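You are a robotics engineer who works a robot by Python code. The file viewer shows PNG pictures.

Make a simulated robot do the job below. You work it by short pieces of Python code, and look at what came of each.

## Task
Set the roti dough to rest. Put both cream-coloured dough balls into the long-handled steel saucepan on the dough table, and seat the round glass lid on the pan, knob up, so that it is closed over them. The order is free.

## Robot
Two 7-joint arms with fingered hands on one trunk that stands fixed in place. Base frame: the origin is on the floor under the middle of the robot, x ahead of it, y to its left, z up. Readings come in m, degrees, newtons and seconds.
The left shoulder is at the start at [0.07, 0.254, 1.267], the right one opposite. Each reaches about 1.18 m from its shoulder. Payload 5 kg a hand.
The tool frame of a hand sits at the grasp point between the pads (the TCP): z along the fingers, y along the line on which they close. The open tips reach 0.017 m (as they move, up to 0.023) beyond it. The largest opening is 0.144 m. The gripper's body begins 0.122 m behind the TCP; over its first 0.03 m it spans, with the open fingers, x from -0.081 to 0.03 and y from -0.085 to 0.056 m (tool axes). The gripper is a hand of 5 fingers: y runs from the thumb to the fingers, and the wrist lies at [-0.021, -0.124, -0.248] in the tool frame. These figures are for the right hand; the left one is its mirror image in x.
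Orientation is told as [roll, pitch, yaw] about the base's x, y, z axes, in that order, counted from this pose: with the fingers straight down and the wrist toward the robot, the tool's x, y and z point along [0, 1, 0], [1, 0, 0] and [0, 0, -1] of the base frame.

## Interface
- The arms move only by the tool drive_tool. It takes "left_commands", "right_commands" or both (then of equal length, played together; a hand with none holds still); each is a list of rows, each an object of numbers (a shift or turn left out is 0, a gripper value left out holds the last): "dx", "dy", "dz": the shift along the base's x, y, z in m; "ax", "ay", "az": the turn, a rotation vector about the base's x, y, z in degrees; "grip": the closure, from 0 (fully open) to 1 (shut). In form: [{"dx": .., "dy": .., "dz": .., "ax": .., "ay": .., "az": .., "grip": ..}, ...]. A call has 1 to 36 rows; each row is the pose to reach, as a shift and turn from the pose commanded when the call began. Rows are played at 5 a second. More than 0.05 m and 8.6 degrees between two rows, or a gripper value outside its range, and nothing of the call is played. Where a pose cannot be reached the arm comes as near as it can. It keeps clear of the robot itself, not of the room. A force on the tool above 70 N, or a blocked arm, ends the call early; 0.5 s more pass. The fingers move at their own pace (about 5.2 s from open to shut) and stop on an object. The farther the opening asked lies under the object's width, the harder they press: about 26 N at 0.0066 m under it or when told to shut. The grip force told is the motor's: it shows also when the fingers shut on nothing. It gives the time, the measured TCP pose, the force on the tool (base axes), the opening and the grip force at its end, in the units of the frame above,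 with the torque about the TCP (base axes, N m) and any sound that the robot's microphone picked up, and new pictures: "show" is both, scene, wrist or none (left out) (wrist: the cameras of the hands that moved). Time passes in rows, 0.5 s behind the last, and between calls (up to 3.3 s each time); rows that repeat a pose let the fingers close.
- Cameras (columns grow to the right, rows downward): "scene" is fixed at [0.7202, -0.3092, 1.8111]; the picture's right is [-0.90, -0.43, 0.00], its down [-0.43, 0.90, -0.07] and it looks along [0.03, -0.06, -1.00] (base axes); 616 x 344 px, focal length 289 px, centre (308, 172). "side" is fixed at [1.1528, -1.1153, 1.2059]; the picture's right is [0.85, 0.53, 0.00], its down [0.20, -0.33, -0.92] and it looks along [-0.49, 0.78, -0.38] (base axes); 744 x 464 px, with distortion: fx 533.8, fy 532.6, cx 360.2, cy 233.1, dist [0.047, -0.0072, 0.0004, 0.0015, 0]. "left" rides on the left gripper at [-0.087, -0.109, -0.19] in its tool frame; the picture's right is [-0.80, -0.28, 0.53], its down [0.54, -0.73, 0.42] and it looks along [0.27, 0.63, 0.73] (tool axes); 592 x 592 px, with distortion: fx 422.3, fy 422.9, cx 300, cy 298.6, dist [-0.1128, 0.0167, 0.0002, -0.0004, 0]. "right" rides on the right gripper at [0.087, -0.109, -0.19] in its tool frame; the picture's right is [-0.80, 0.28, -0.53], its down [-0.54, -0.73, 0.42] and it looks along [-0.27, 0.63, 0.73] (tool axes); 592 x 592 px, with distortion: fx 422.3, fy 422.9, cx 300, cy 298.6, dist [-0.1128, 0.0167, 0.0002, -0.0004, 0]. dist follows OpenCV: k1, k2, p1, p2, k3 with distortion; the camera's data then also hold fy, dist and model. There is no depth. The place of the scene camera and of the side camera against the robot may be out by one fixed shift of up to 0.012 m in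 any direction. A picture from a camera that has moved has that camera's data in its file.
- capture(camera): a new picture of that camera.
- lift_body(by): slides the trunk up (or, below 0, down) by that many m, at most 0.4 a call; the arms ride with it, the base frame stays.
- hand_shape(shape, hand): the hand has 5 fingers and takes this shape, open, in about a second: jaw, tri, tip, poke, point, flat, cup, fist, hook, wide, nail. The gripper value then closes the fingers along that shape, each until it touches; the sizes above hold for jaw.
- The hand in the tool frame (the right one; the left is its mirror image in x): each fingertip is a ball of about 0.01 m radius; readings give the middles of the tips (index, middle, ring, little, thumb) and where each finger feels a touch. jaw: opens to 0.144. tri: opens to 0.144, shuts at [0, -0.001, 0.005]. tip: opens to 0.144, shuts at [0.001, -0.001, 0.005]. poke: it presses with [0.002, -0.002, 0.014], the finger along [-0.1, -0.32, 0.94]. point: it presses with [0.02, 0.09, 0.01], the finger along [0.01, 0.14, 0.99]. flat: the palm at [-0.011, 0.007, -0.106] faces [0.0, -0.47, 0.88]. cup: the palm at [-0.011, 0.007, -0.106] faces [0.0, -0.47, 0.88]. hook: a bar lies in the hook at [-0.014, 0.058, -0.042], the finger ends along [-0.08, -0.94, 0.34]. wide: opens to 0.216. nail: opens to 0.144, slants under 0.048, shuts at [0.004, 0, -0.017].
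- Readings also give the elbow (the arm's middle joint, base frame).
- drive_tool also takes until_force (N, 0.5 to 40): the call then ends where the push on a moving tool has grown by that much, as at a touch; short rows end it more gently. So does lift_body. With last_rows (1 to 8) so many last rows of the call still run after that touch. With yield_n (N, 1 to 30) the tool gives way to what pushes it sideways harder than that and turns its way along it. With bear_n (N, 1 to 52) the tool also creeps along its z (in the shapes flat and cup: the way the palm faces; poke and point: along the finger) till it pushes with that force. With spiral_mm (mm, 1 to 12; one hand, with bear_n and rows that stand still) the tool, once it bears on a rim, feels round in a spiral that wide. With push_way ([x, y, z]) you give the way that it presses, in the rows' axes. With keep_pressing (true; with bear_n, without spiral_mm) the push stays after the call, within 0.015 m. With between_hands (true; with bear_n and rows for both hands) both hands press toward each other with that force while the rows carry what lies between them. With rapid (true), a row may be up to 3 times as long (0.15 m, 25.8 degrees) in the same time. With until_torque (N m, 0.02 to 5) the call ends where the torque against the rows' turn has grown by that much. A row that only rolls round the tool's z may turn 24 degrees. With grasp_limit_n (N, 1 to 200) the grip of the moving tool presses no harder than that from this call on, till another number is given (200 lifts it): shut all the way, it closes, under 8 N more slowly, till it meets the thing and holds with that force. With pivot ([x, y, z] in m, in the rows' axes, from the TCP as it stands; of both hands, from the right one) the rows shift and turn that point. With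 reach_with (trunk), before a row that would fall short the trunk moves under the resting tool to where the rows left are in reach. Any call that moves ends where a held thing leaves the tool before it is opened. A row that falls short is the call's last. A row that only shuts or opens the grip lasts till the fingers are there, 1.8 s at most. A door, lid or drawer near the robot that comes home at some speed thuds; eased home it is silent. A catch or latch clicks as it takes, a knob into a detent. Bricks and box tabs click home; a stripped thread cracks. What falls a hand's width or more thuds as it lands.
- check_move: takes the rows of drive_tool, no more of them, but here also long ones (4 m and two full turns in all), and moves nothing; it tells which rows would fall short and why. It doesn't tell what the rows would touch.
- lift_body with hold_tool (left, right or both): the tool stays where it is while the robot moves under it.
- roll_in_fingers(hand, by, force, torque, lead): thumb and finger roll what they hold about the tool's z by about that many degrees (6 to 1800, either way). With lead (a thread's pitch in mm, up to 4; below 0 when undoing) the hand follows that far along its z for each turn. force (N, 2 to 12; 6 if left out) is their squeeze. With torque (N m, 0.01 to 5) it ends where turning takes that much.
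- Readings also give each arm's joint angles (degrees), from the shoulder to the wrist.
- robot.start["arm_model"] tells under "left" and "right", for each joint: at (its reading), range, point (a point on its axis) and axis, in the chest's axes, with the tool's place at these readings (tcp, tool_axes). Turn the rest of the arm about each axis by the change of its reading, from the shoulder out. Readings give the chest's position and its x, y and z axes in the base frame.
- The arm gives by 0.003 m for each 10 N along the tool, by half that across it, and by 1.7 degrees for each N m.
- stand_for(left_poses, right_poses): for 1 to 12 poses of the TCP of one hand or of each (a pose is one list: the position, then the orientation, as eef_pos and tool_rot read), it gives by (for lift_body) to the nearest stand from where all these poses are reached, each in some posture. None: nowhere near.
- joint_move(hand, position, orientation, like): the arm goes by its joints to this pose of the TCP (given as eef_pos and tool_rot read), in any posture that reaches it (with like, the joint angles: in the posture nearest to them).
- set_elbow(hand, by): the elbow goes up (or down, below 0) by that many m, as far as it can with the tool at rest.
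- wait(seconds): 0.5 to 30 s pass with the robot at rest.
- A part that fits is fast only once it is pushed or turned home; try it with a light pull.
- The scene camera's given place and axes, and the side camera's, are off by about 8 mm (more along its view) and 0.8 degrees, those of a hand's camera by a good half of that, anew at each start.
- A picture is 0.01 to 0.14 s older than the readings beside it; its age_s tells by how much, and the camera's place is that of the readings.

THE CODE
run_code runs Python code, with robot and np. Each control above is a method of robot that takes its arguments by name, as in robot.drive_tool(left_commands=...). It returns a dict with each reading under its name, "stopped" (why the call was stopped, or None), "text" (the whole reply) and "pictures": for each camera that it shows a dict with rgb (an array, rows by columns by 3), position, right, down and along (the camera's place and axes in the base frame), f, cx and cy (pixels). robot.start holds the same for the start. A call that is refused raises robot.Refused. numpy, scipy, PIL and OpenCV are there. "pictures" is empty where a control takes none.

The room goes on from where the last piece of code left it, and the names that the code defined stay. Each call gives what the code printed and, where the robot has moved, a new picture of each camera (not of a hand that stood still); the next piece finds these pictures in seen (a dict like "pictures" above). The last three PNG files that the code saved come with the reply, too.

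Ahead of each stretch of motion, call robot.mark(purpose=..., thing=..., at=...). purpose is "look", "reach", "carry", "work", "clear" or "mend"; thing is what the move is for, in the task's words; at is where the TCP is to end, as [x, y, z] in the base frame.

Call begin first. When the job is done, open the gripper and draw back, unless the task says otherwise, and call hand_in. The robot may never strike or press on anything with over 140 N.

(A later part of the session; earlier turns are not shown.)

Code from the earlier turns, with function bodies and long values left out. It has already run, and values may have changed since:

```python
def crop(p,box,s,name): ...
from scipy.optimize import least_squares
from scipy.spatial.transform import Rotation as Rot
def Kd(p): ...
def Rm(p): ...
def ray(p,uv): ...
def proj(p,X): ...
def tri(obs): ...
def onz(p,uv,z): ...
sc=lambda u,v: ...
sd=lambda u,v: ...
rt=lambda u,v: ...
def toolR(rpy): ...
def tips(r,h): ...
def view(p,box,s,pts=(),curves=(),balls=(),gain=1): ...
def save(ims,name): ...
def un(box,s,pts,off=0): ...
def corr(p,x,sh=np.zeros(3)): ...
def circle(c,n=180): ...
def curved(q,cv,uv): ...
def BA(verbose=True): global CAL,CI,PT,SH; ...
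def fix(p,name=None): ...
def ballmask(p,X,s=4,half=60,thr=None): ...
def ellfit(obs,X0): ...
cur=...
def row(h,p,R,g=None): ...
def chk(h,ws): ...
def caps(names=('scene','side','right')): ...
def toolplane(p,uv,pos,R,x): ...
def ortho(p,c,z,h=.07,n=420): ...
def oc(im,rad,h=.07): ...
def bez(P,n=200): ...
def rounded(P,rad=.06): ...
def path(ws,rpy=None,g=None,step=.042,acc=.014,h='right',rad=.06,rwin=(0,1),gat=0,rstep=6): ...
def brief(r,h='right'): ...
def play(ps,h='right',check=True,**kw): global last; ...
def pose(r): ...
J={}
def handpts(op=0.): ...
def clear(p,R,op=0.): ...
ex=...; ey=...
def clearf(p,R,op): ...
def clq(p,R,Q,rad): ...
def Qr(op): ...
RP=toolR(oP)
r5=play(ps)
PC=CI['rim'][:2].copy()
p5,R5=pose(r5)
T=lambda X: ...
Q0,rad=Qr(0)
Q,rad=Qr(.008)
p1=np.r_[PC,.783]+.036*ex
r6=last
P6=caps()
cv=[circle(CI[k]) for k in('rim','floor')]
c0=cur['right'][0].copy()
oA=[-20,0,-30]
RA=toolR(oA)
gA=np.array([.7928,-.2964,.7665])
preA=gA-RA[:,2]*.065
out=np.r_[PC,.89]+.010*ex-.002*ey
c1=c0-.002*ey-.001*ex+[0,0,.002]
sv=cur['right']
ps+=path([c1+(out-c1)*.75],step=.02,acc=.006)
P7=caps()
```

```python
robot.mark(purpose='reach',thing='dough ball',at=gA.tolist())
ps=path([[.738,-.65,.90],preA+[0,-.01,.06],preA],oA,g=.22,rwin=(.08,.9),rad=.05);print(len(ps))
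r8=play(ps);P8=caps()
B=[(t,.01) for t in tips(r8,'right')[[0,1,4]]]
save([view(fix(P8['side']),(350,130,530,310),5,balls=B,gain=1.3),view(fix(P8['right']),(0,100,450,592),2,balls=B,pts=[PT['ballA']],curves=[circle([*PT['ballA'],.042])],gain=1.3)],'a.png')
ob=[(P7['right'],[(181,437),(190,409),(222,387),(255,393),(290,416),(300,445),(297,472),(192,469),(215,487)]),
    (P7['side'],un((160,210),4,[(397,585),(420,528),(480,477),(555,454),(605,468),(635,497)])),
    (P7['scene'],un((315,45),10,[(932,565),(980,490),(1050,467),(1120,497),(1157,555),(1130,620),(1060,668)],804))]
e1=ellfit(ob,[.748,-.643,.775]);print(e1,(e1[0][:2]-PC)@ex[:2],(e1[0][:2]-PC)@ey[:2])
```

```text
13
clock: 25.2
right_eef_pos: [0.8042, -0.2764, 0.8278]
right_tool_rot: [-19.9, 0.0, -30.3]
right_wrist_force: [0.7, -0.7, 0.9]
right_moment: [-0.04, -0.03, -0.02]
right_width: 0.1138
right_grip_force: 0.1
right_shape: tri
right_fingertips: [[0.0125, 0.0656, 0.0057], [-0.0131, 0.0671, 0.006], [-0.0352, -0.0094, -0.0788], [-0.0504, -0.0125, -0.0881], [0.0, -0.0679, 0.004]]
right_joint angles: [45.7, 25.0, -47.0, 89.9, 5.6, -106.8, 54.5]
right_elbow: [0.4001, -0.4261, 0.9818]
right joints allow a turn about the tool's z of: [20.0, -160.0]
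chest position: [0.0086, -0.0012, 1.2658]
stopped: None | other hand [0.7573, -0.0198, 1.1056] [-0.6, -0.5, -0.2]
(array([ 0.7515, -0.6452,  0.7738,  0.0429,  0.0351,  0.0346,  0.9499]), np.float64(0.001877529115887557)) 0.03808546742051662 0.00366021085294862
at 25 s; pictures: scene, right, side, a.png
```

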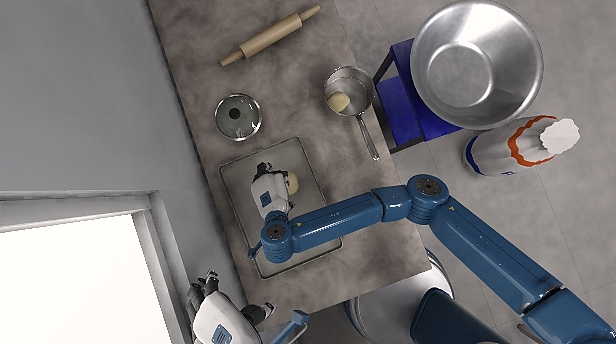

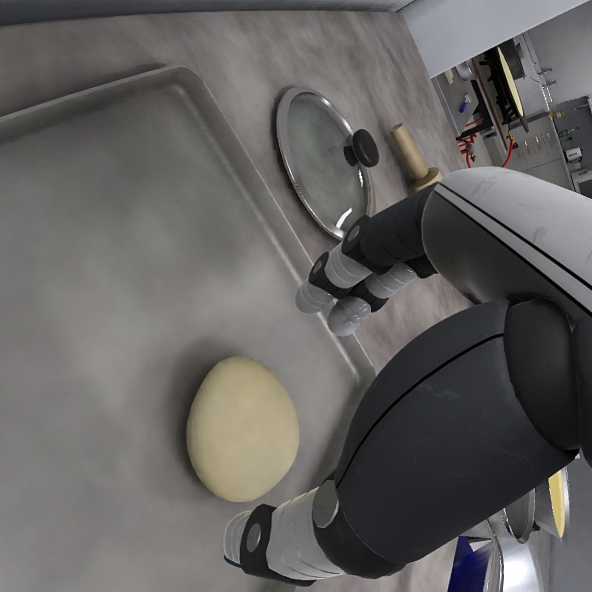

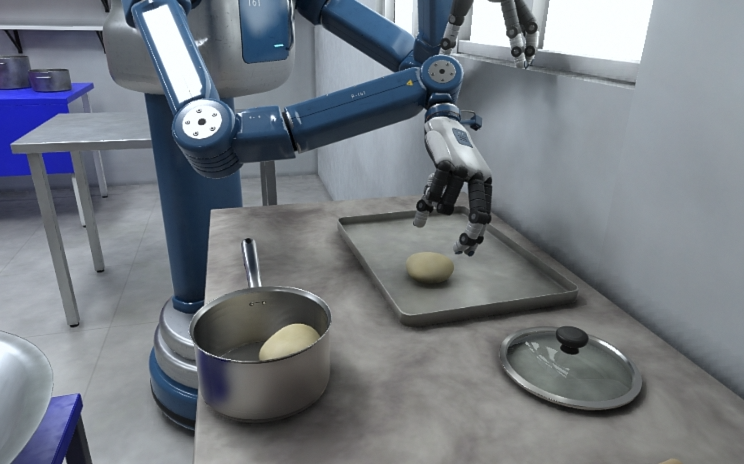

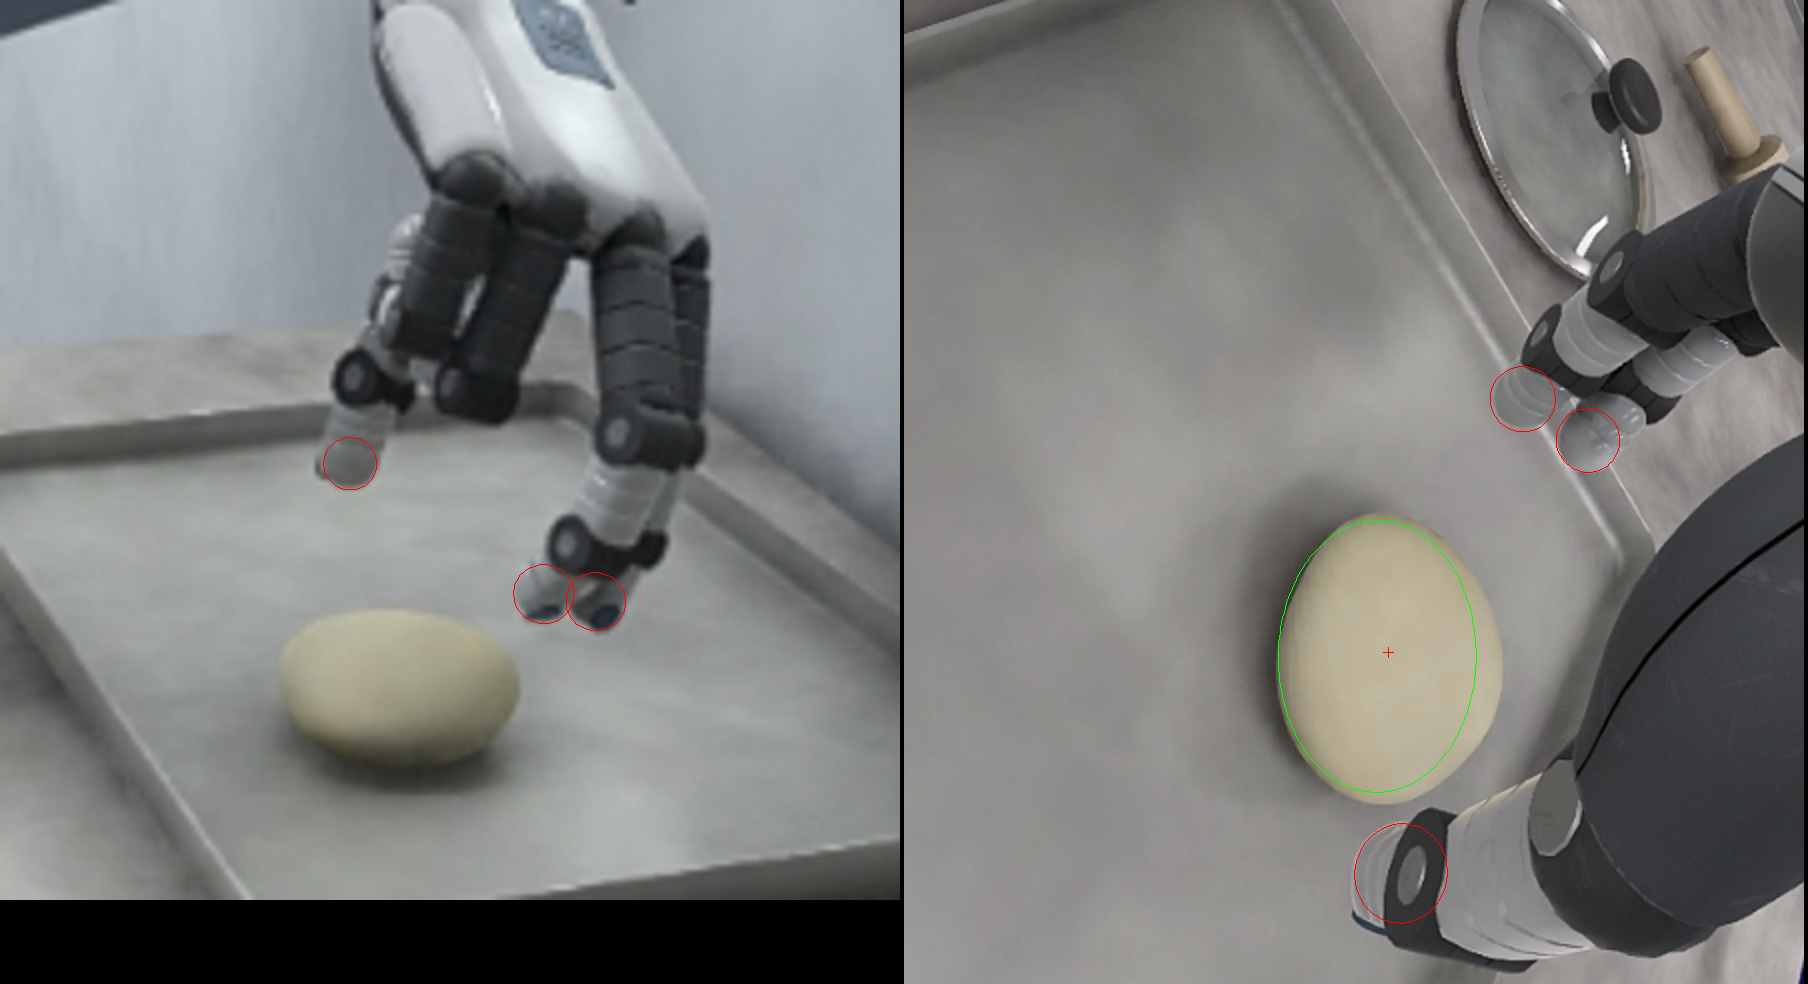

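```python
gA=np.array([.7925,-.2960,.7665])
r=play(path([gA],step=.022,acc=.011))
if not r['stopped'] and np.linalg.norm(r['right_wrist_force'])<3:
    r9=play([(gA,RA,.56)],grasp_limit_n=8)
P9=caps()
B=[(t,.01) for t in tips(last,'right')[[0,1,4]]]+[(pose(last)[0]+pose(last)[1]@J[k],.011) for k in J]
save([view(fix(P9['side']),(380,170,510,310),7,balls=B,gain=1.3),view(fix(P9['right']),(0,100,450,592),2,balls=B[:3],gain=1.3)],'a.png')
J['mPIP']=np.array([-.014,.074,-.05])
def clq(p,R,Q,rad):
    w=p+Q@R.T;rr=np.linalg.norm(w[:,:2]-PC,axis=1)
    d=np.where(w[:,2]<.834,.083-rr,np.hypot(np.maximum(0,abs(rr-.0855)-.0025),w[:,2]-.834))
    return (d-rad).min()
Q0,rad=Qr(0);Q,rad=Qr(.004)
print('first ball touch pose',clq(*pose(r6),Q0,rad))
for ro in(-20,-28):
  for z in(.788,.798,.808):
    s=''
    for a in(-.025,-.03,-.035,-.04):
        best=max((clq(np.r_[PC,z]+a*ex+b*ey,toolR([ro,pi,-25]),Q,rad),pi,b) for pi in range(-10,5,2) for b in np.arange(-.016,.012,.001))
        s+='  a=%.3f c=%.1f pi=%d b=%.3f'%(a,best[0]*1e3,best[1],best[2])
    print(ro,z,s)
```

```text
clock: 26.4
right_eef_pos: [0.7921, -0.2953, 0.7665]
right_tool_rot: [-19.8, 0.0, -30.3]
right_wrist_force: [-0.1, 0.9, -0.4]
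right_moment: [0.01, -0.02, 0.04]
right_width: 0.1138
right_grip_force: 0.1
right_shape: tri
right_fingertips: [[0.0125, 0.0656, 0.0057], [-0.0131, 0.0671, 0.006], [-0.0352, -0.0094, -0.0788], [-0.0504, -0.0125, -0.0881], [0.0, -0.0679, 0.004]]
right_joint angles: [41.3, 26.7, -47.8, 88.5, 4.5, -101.2, 56.8]
right_elbow: [0.3709, -0.4402, 0.9614]
right joints allow a turn about the tool's z of: [30.0, -160.0]
chest position: [0.0075, -0.0004, 1.2675]
stopped: None | other hand [0.7572, -0.0201, 1.1057] [-0.8, 0.3, -0.5]
clock: 28.3
right_eef_pos: [0.7926, -0.2953, 0.7683]
right_tool_rot: [-19.8, 0.0, -30.3]
right_wrist_force: [0.5, -1.0, -0.1]
right_mean force: [0.26, 0.01, 0.27]
right_moment: [0.01, 0.05, 0.02]
right_width: 0.0616
right_grip_force: 5.9
right_shape: tri
right_fingertips: [[0.0129, 0.0403, 0.0052], [-0.0111, 0.0411, 0.0063], [-0.0338, -0.0103, -0.0865], [-0.0506, -0.0114, -0.0951], [-0.0001, -0.0423, 0.0042]]
right_joint angles: [41.3, 26.7, -47.8, 88.5, 4.5, -101.1, 56.8]
right_elbow: [0.3709, -0.4402, 0.9614]
right joints allow a turn about the tool's z of: [30.0, -160.0]
chest position: [0.0075, -0.0004, 1.2675]
stopped: None | other hand [0.7572, -0.0202, 1.1057] [-0.7, 0.1, -0.8]
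first ball touch pose -1.701488508523523e-05
-20 0.788   a=-0.025 c=-0.2 pi=-6 b=-0.001  a=-0.030 c=-1.4 pi=-6 b=-0.002  a=-0.035 c=-2.9 pi=-6 b=-0.002  a=-0.040 c=-4.5 pi=-6 b=-0.003
-20 0.798   a=-0.025 c=1.4 pi=-6 b=-0.001  a=-0.030 c=-0.0 pi=-8 b=0.000  a=-0.035 c=-1.7 pi=-4 b=-0.004  a=-0.040 c=-4.0 pi=-6 b=-0.003
-20 0.808   a=-0.025 c=2.8 pi=-6 b=-0.001  a=-0.030 c=1.2 pi=-4 b=-0.003  a=-0.035 c=-0.9 pi=-4 b=-0.004  a=-0.040 c=-3.6 pi=2 b=-0.008
-28 0.788   a=-0.025 c=0.4 pi=-2 b=-0.004  a=-0.030 c=-0.4 pi=-2 b=-0.005  a=-0.035 c=-1.4 pi=-4 b=-0.003  a=-0.040 c=-2.6 pi=-2 b=-0.006
-28 0.798   a=-0.025 c=2.3 pi=-6 b=0.000  a=-0.030 c=1.4 pi=-6 b=-0.001  a=-0.035 c=0.0 pi=-6 b=-0.002  a=-0.040 c=-2.0 pi=-4 b=-0.004
-28 0.808   a=-0.025 c=3.9 pi=-4 b=-0.002  a=-0.030 c=2.3 pi=-2 b=-0.004  a=-0.035 c=0.3 pi=-6 b=-0.003  a=-0.040 c=-1.7 pi=-2 b=-0.005
at 28 s; pictures: scene, right, side, a.png
```

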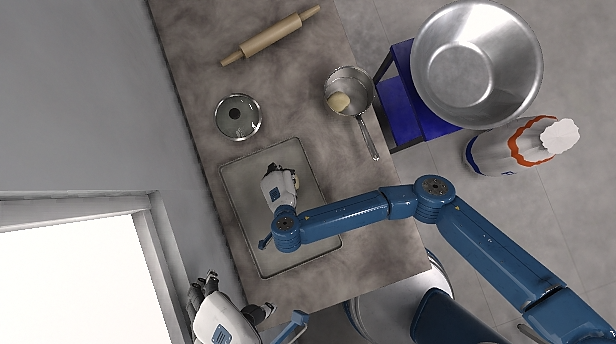

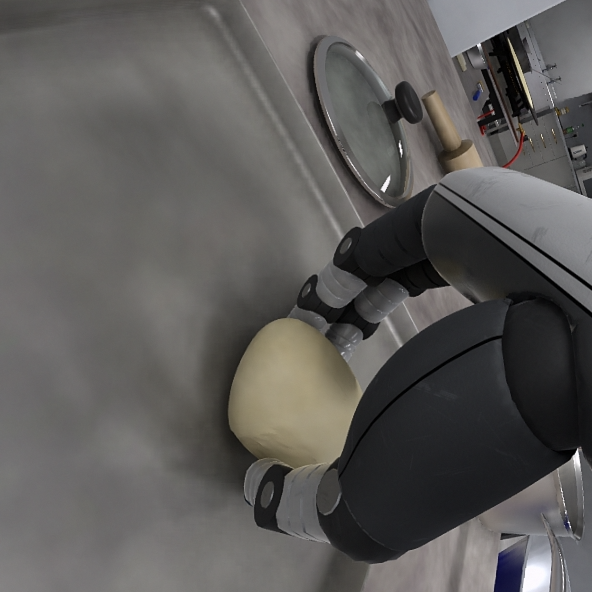

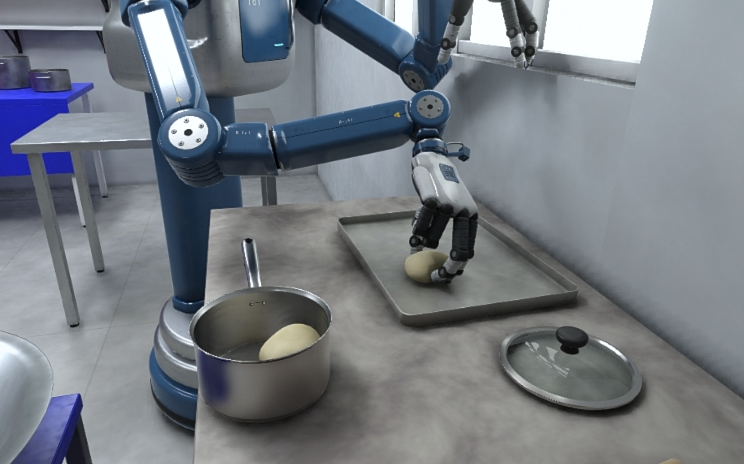

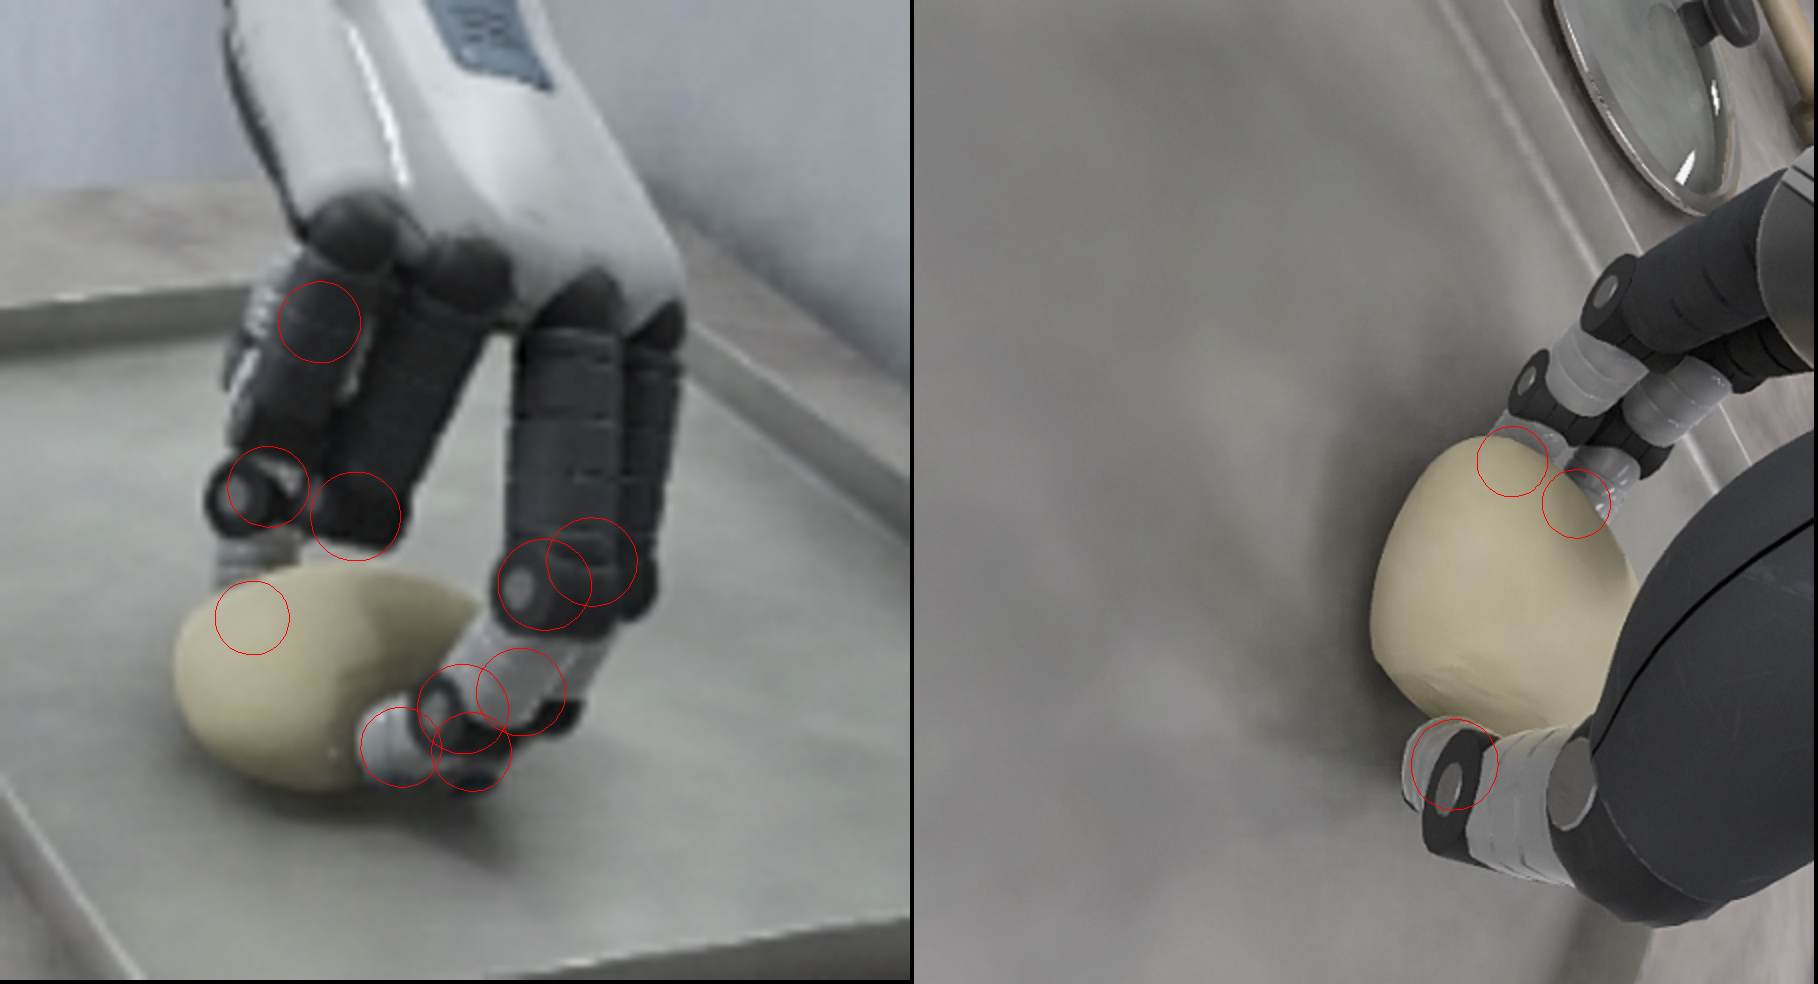

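```python
ex2=np.array([np.sin(np.radians(30)),np.cos(np.radians(30)),0]);ey2=np.array([ex2[1],-ex2[0],0])
oQ=[-22,-5,-30];RQ=toolR(oQ)
p2=np.r_[PC,.795]-.033*ex2-.003*ey2
ab2=np.r_[PC,.878]-.018*ex2-.003*ey2
robot.mark(purpose='carry',thing='dough ball',at=p2.tolist())
ps=path([[.79,-.32,.885],ab2+[0.005,.04,.016],ab2],oQ,g=.60,step=.04,acc=.008,rad=.06);print(len(ps))
r10=play(ps);P10=caps()
B=[(t,.01) for t in tips(last,'right')[[0,1,4]]]
save([view(fix(P10['side']),(160,200,360,430),4,balls=B,curves=cv[:1],gain=1.3),view(fix(P10['right']),(100,100,550,592),2,balls=B[:3],curves=cv,gain=1.3)],'a.png')
save([view(fix(P10['scene']),(315,45,400,130),10,curves=cv[:1],gain=1.3)],'b.png')
```

```text
17
clock: 32.2
right_eef_pos: [0.7207, -0.6931, 0.8782]
right_tool_rot: [-22.2, -4.7, -30.5]
right_wrist_force: [-0.8, 0.1, -1.4]
right_moment: [0.02, -0.01, 0.0]
right_width: 0.056
right_grip_force: 0.5
right_shape: tri
right_fingertips: [[0.0132, 0.037, 0.0057], [-0.0118, 0.0378, 0.0055], [-0.0344, -0.0092, -0.0801], [-0.051, -0.01, -0.0885], [-0.0004, -0.0431, 0.0045]]
right_joint angles: [29.7, 63.0, -29.5, 96.5, 22.0, -81.9, 44.0]
right_elbow: [0.2059, -0.6625, 1.0837]
right joints allow a turn about the tool's z of: [60.0, -190.0]
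chest position: [0.0071, -0.0037, 1.2661]
stopped: None | other hand [0.7574, -0.0202, 1.1055] [-0.4, -0.1, -0.9]
at 32 s; pictures: scene, right, side, a.png, b.png
```

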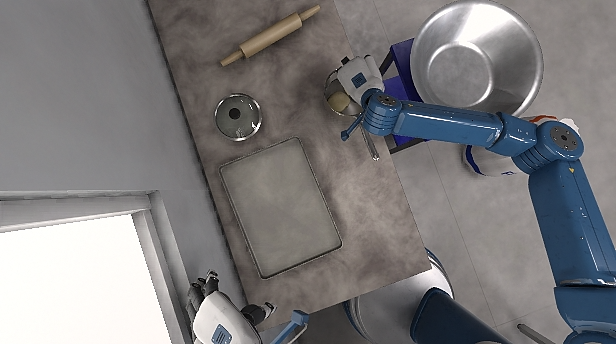

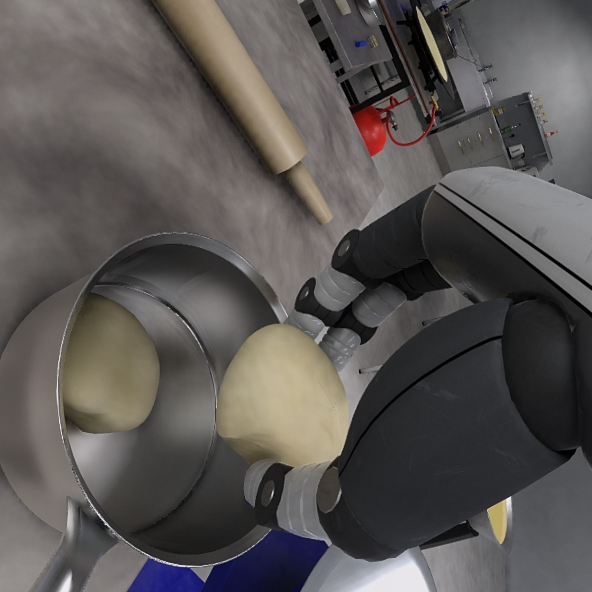

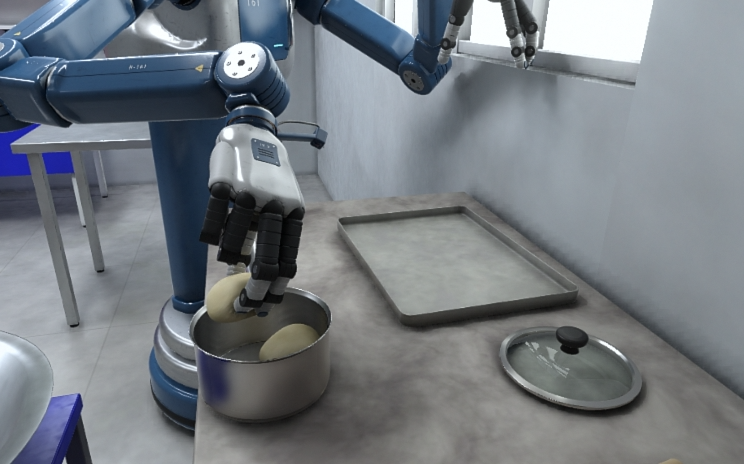

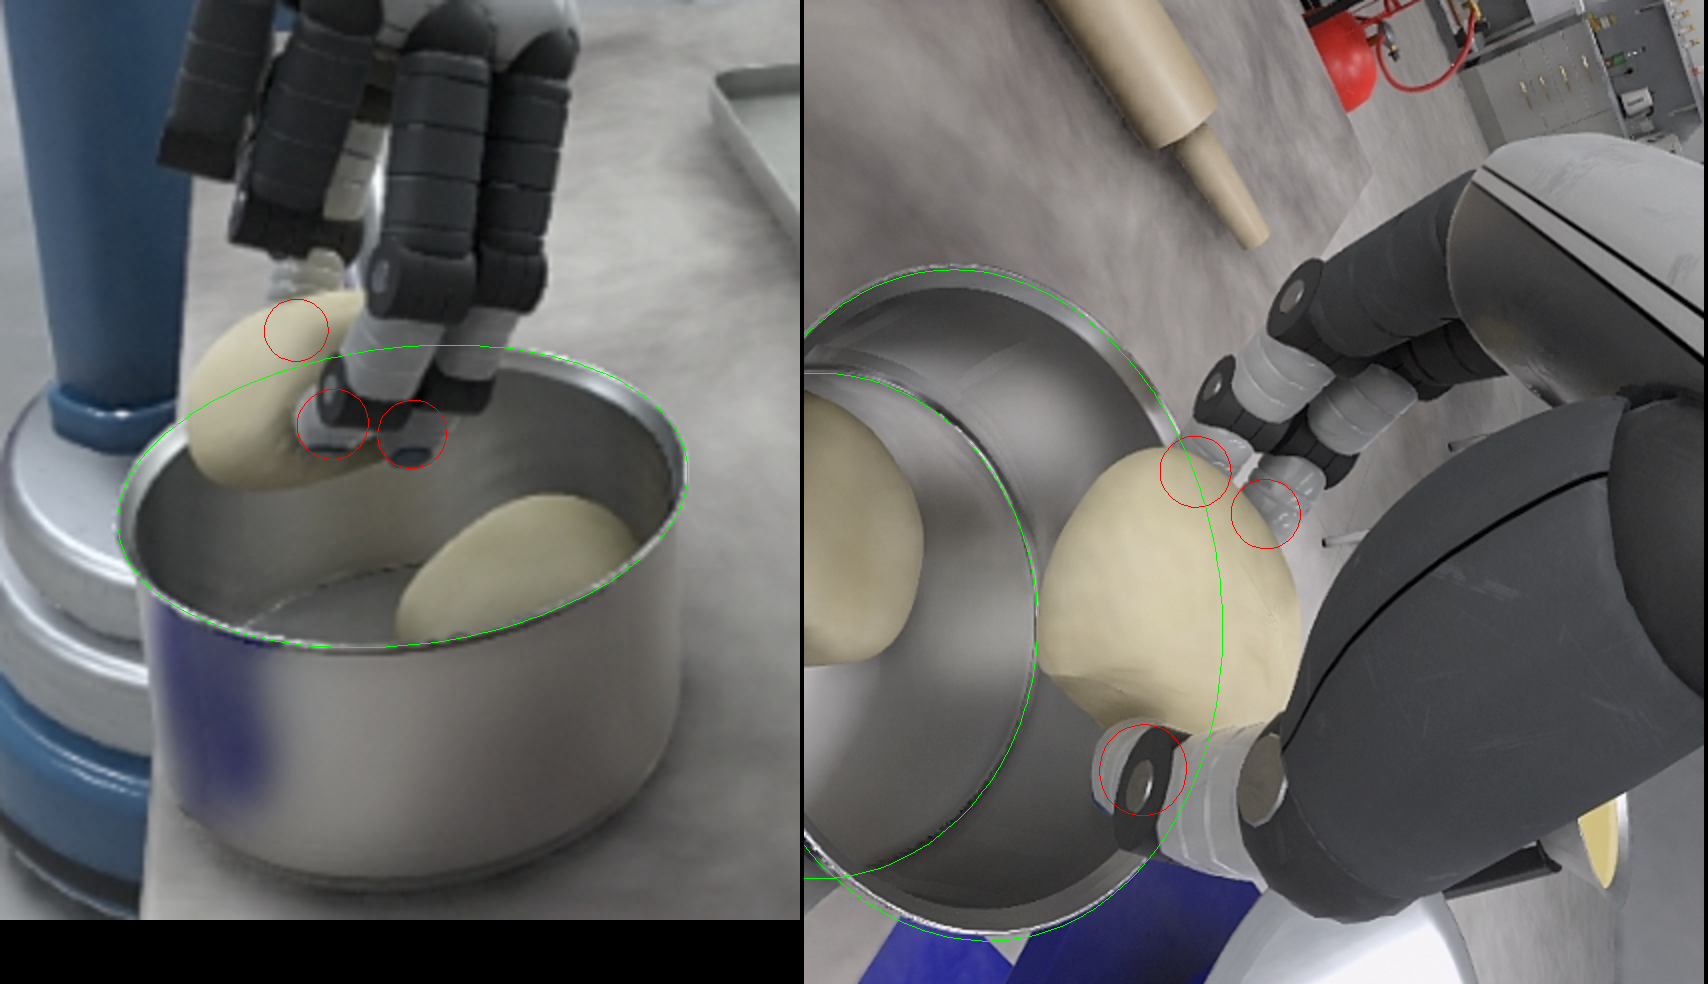

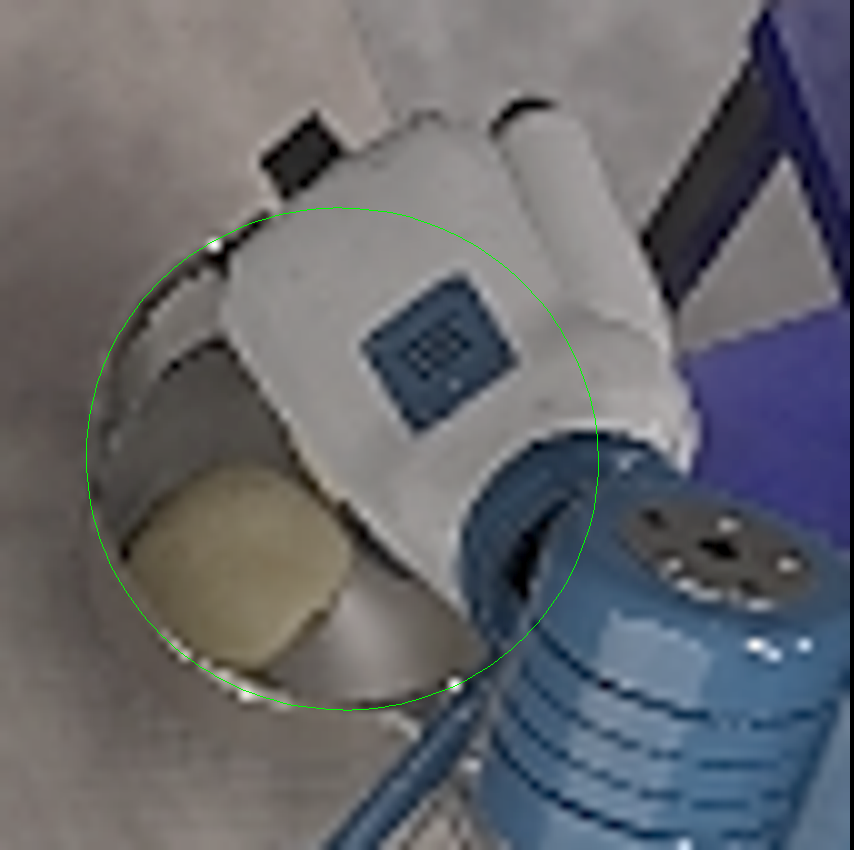

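```python
p10,R10=pose(r10)
ob=[(P10['right'],un((100,100),2,[(1037,640),(1050,555),(1100,478),(1165,447),(1230,480),(1280,555),(1301,640),(1290,700),(1100,720),(1050,675)],804)),
    (P10['side'],un((160,200),4,[(185,420),(205,355),(260,310),(340,292),(205,475),(250,490),(320,482),(375,466)])),
    (P10['scene'],un((315,45),10,[(310,480)]))]
def ellfit2(obs,X0):
    def res(x):
        Rz=Rot.from_euler('yz',[x[7],x[6]]).as_matrix();A=np.diag(1/x[3:6])@Rz.T;r=[]
        for rays in RY:
            for o,v in rays:
                o2=A@(o-x[:3]);v2=A@v;v2/=np.linalg.norm(v2);r.append((np.linalg.norm(o2-(o2@v2)*v2)-1)/.03)
        return r+list((x[3:6]-[.045,.036,.028])/.004)+[(x[6]-1.05)/.3,x[7]/.3]
    RY=[[ray(fix(p),uv) for uv in c] for p,c in obs]
    s=least_squares(res,np.r_[X0,.045,.036,.027,1.05,0]);return s.x.round(4),s.cost
e2=ellfit2(ob,p10);d=e2[0][:3]-p10;print(e2,d@ex2,d@ey2,d[2])
ft=np.array(r10['right_fingertips']);Q0,rad=Qr(0)
for z in(.785,.795):
  for a in(-.03,-.034):
    print(z,a,[(b,round(1e3*clq(np.r_[PC,z]+a*ex2+b*ey2,RQ,Q0,rad),1)) for b in(-.005,-.003,-.001,.001)])
```

```text
(array([ 0.7185, -0.6937,  0.8715,  0.0486,  0.0399,  0.0229,  1.3327,
       -0.0721]), np.float64(20.775875758524318)) -0.0016196152422705958 -0.0016052558883257806 -0.006699999999999928
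0.785 -0.03 [(-0.005, np.float64(-1.9)), (-0.003, np.float64(0.0)), (-0.001, np.float64(-0.8)), (0.001, np.float64(-2.5))]
0.785 -0.034 [(-0.005, np.float64(-2.3)), (-0.003, np.float64(-0.5)), (-0.001, np.float64(-2.3)), (0.001, np.float64(-3.9))]
0.795 -0.03 [(-0.005, np.float64(0.1)), (-0.003, np.float64(2.0)), (-0.001, np.float64(1.0)), (0.001, np.float64(-0.8))]
0.795 -0.034 [(-0.005, np.float64(-0.6)), (-0.003, np.float64(0.9)), (-0.001, np.float64(-0.8)), (0.001, np.float64(-2.5))]
at 32 s; pictures: none, as the robot has not moved
```

```python
p2=np.r_[PC,.788]-.032*ex2-.002*ey2
robot.mark(purpose='carry',thing='dough ball',at=p2.tolist())
r11=play(path([np.r_[PC,.82]-.030*ex2-.002*ey2,p2],step=.015,acc=.008,rad=.02),until_force=4);P11=caps()
save([view(fix(P11['side']),(160,200,360,430),4,curves=cv[:1],gain=1.3),view(fix(P11['right']),(100,100,550,592),2,curves=cv,gain=1.3)],'a.png')
```

```text
clock: 36.2
right_eef_pos: [0.7135, -0.7028, 0.7871]
right_tool_rot: [-22.3, -4.7, -30.5]
right_wrist_force: [1.1, 1.0, -0.1]
right_moment: [-0.01, 0.03, 0.04]
right_width: 0.0552
right_grip_force: 1.2
right_shape: tri
right_fingertips: [[0.0123, 0.0363, 0.0062], [-0.012, 0.0359, 0.0063], [-0.0344, -0.0092, -0.0801], [-0.051, -0.01, -0.0885], [-0.0004, -0.0431, 0.0045]]
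right_joint angles: [24.7, 60.9, -31.8, 91.3, 17.7, -74.0, 48.0]
right_elbow: [0.1987, -0.6543, 1.0573]
right joints allow a turn about the tool's z of: [140.0, -140.0]
chest position: [0.0069, -0.0035, 1.2664]
stopped: None | other hand [0.7573, -0.0199, 1.1057] [-0.8, 0.2, 0.8]
at 36 s; pictures: scene, right, side, a.png
```

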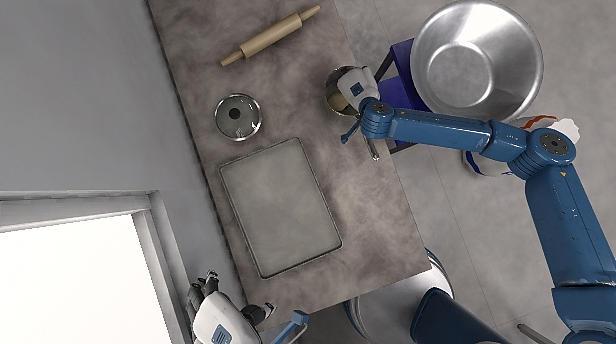

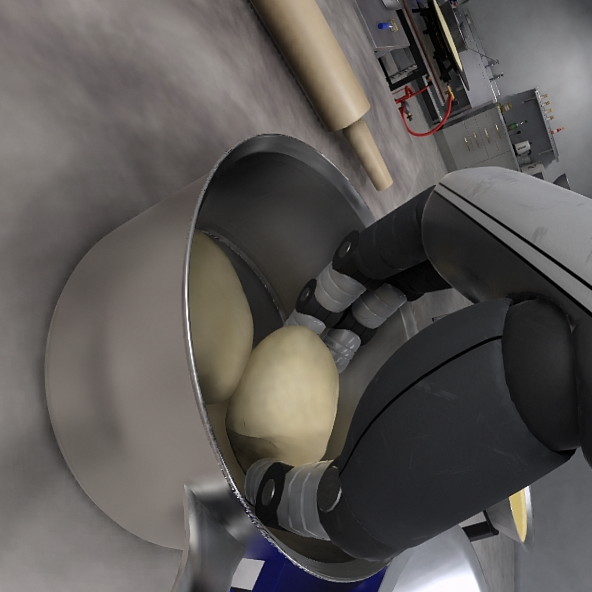

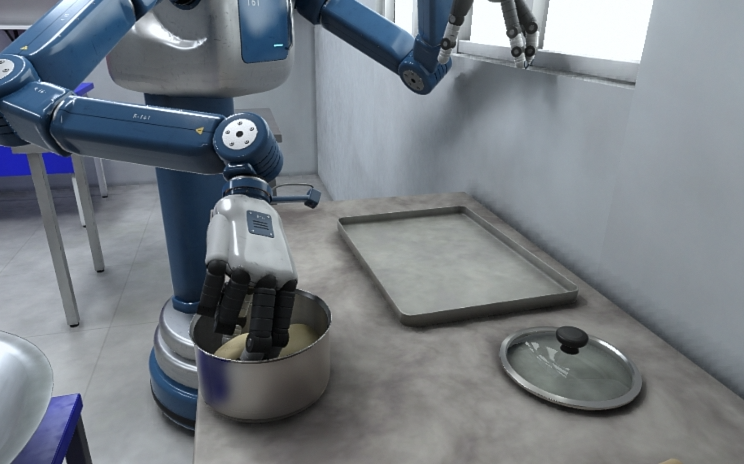

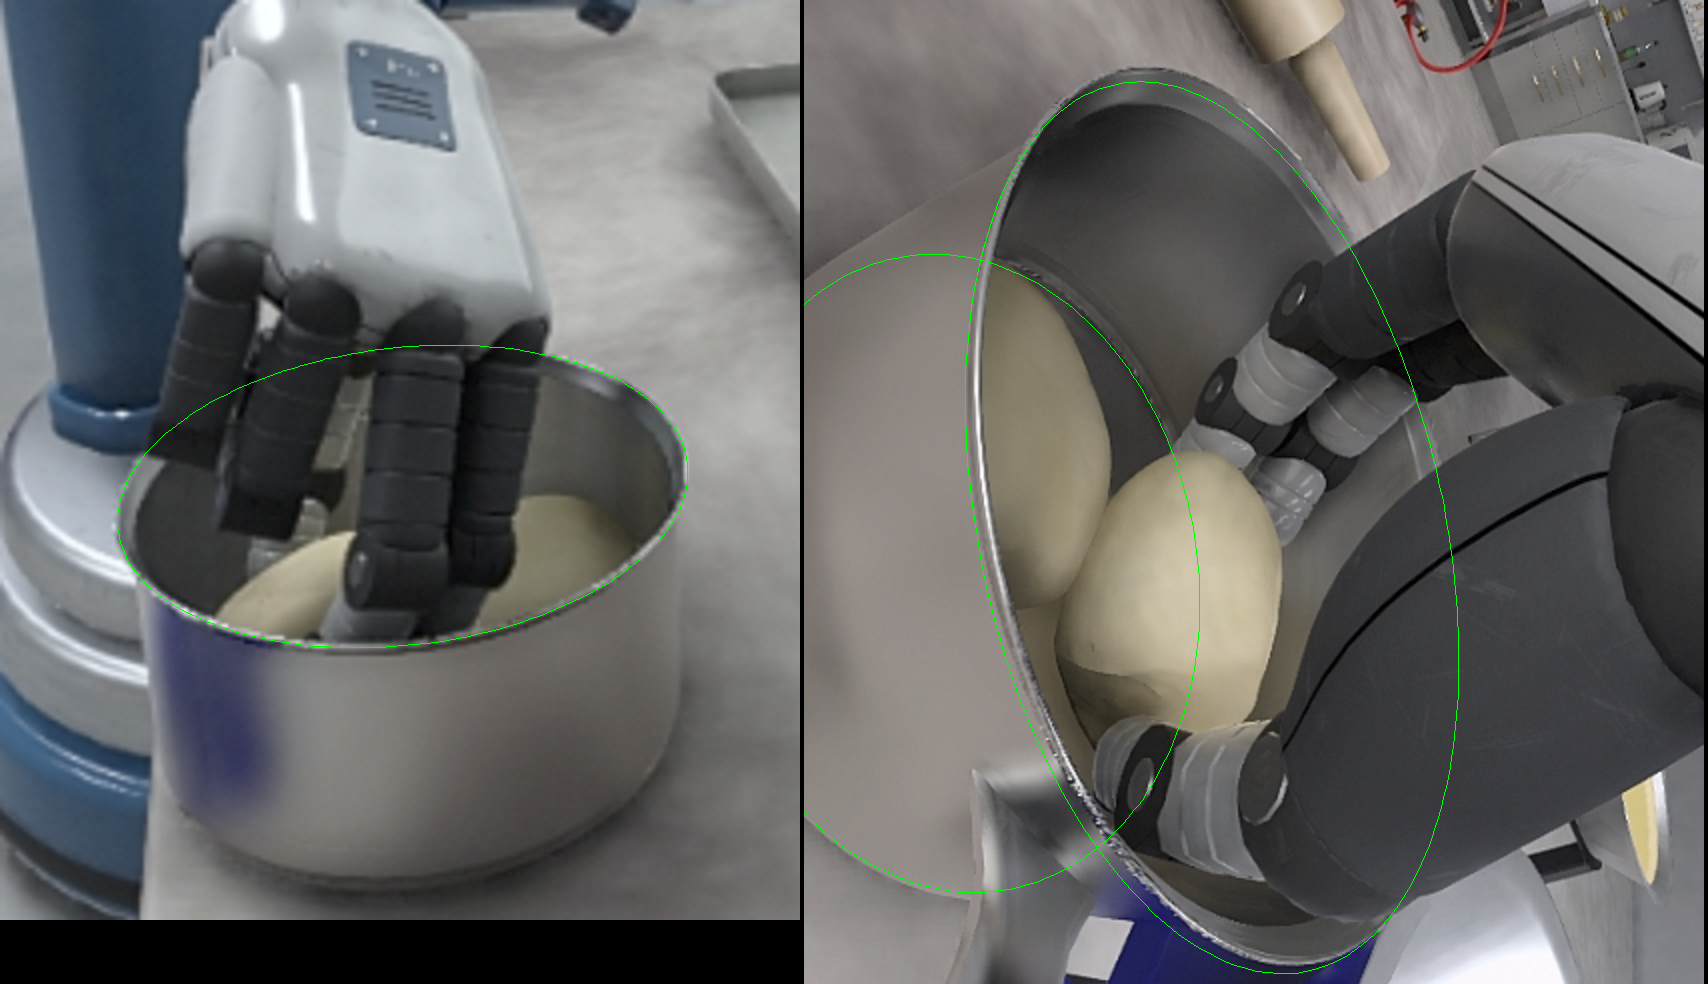

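```python
c0=cur['right'][0].copy()
out=np.r_[PC,.865]-.004*ex2+.001*ey2
robot.mark(purpose='clear',thing='dough ball',at=out.tolist())
c1=c0+.002*ey2+.003*ex2;c2=c0+.003*ey2+.006*ex2+[0,0,.001];c3=c0+.003*ey2+.009*ex2+[0,0,.004]
ps=[(c1,RQ,.47),(c2,RQ,.47),(c3,RQ,.47)]
sv=cur['right'];cur['right']=[c3,RQ];ps+=path([c3+.01*ex2+[0,0,.02],out],step=.018,acc=.005,rad=.02);cur['right']=sv
r12=play(ps);P12=caps()
save([view(fix(P12['side']),(160,200,360,430),4,curves=cv[:1],gain=1.3),view(fix(P12['right']),(0,100,450,592),2,curves=cv,gain=1.3)],'a.png')
kn=PT['knob']
kc=[circle([kn[0],kn[1],z,r_]) for z,r_ in((.7985,.016),(.7935,.0205),(.788,.018),(.772,.012))]+[circle(CI['lid'])]
save([view(fix(P9['right']),(365,70,440,140),9,curves=kc,gain=1.6),view(fix(P6['right']),(0,45,70,110),9,curves=kc,gain=1.6),view(fix(P12['side']),(545,315,600,365),10,curves=kc,gain=1.6)],'b.png')
```

```text
clock: 38.7
right_eef_pos: [0.7299, -0.6812, 0.8652]
right_tool_rot: [-22.1, -5.0, -30.4]
right_wrist_force: [-0.6, 0.2, 0.4]
right_moment: [-0.06, -0.04, -0.01]
right_width: 0.0772
right_grip_force: 0.0
right_shape: tri
right_fingertips: [[0.0126, 0.0481, 0.0061], [-0.0123, 0.0493, 0.0056], [-0.0354, -0.0101, -0.0782], [-0.0515, -0.0113, -0.0882], [-0.0001, -0.0505, 0.0047]]
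right_joint angles: [30.9, 61.3, -31.5, 95.3, 20.6, -81.7, 44.8]
right_elbow: [0.2194, -0.6547, 1.0768]
right joints allow a turn about the tool's z of: [160.0, -160.0]
chest position: [0.0064, -0.0036, 1.2677]
stopped: None | other hand [0.757, -0.0201, 1.1056] [0.4, 0.3, 0.4]
at 39 s; pictures: scene, right, side, a.png, b.png
```

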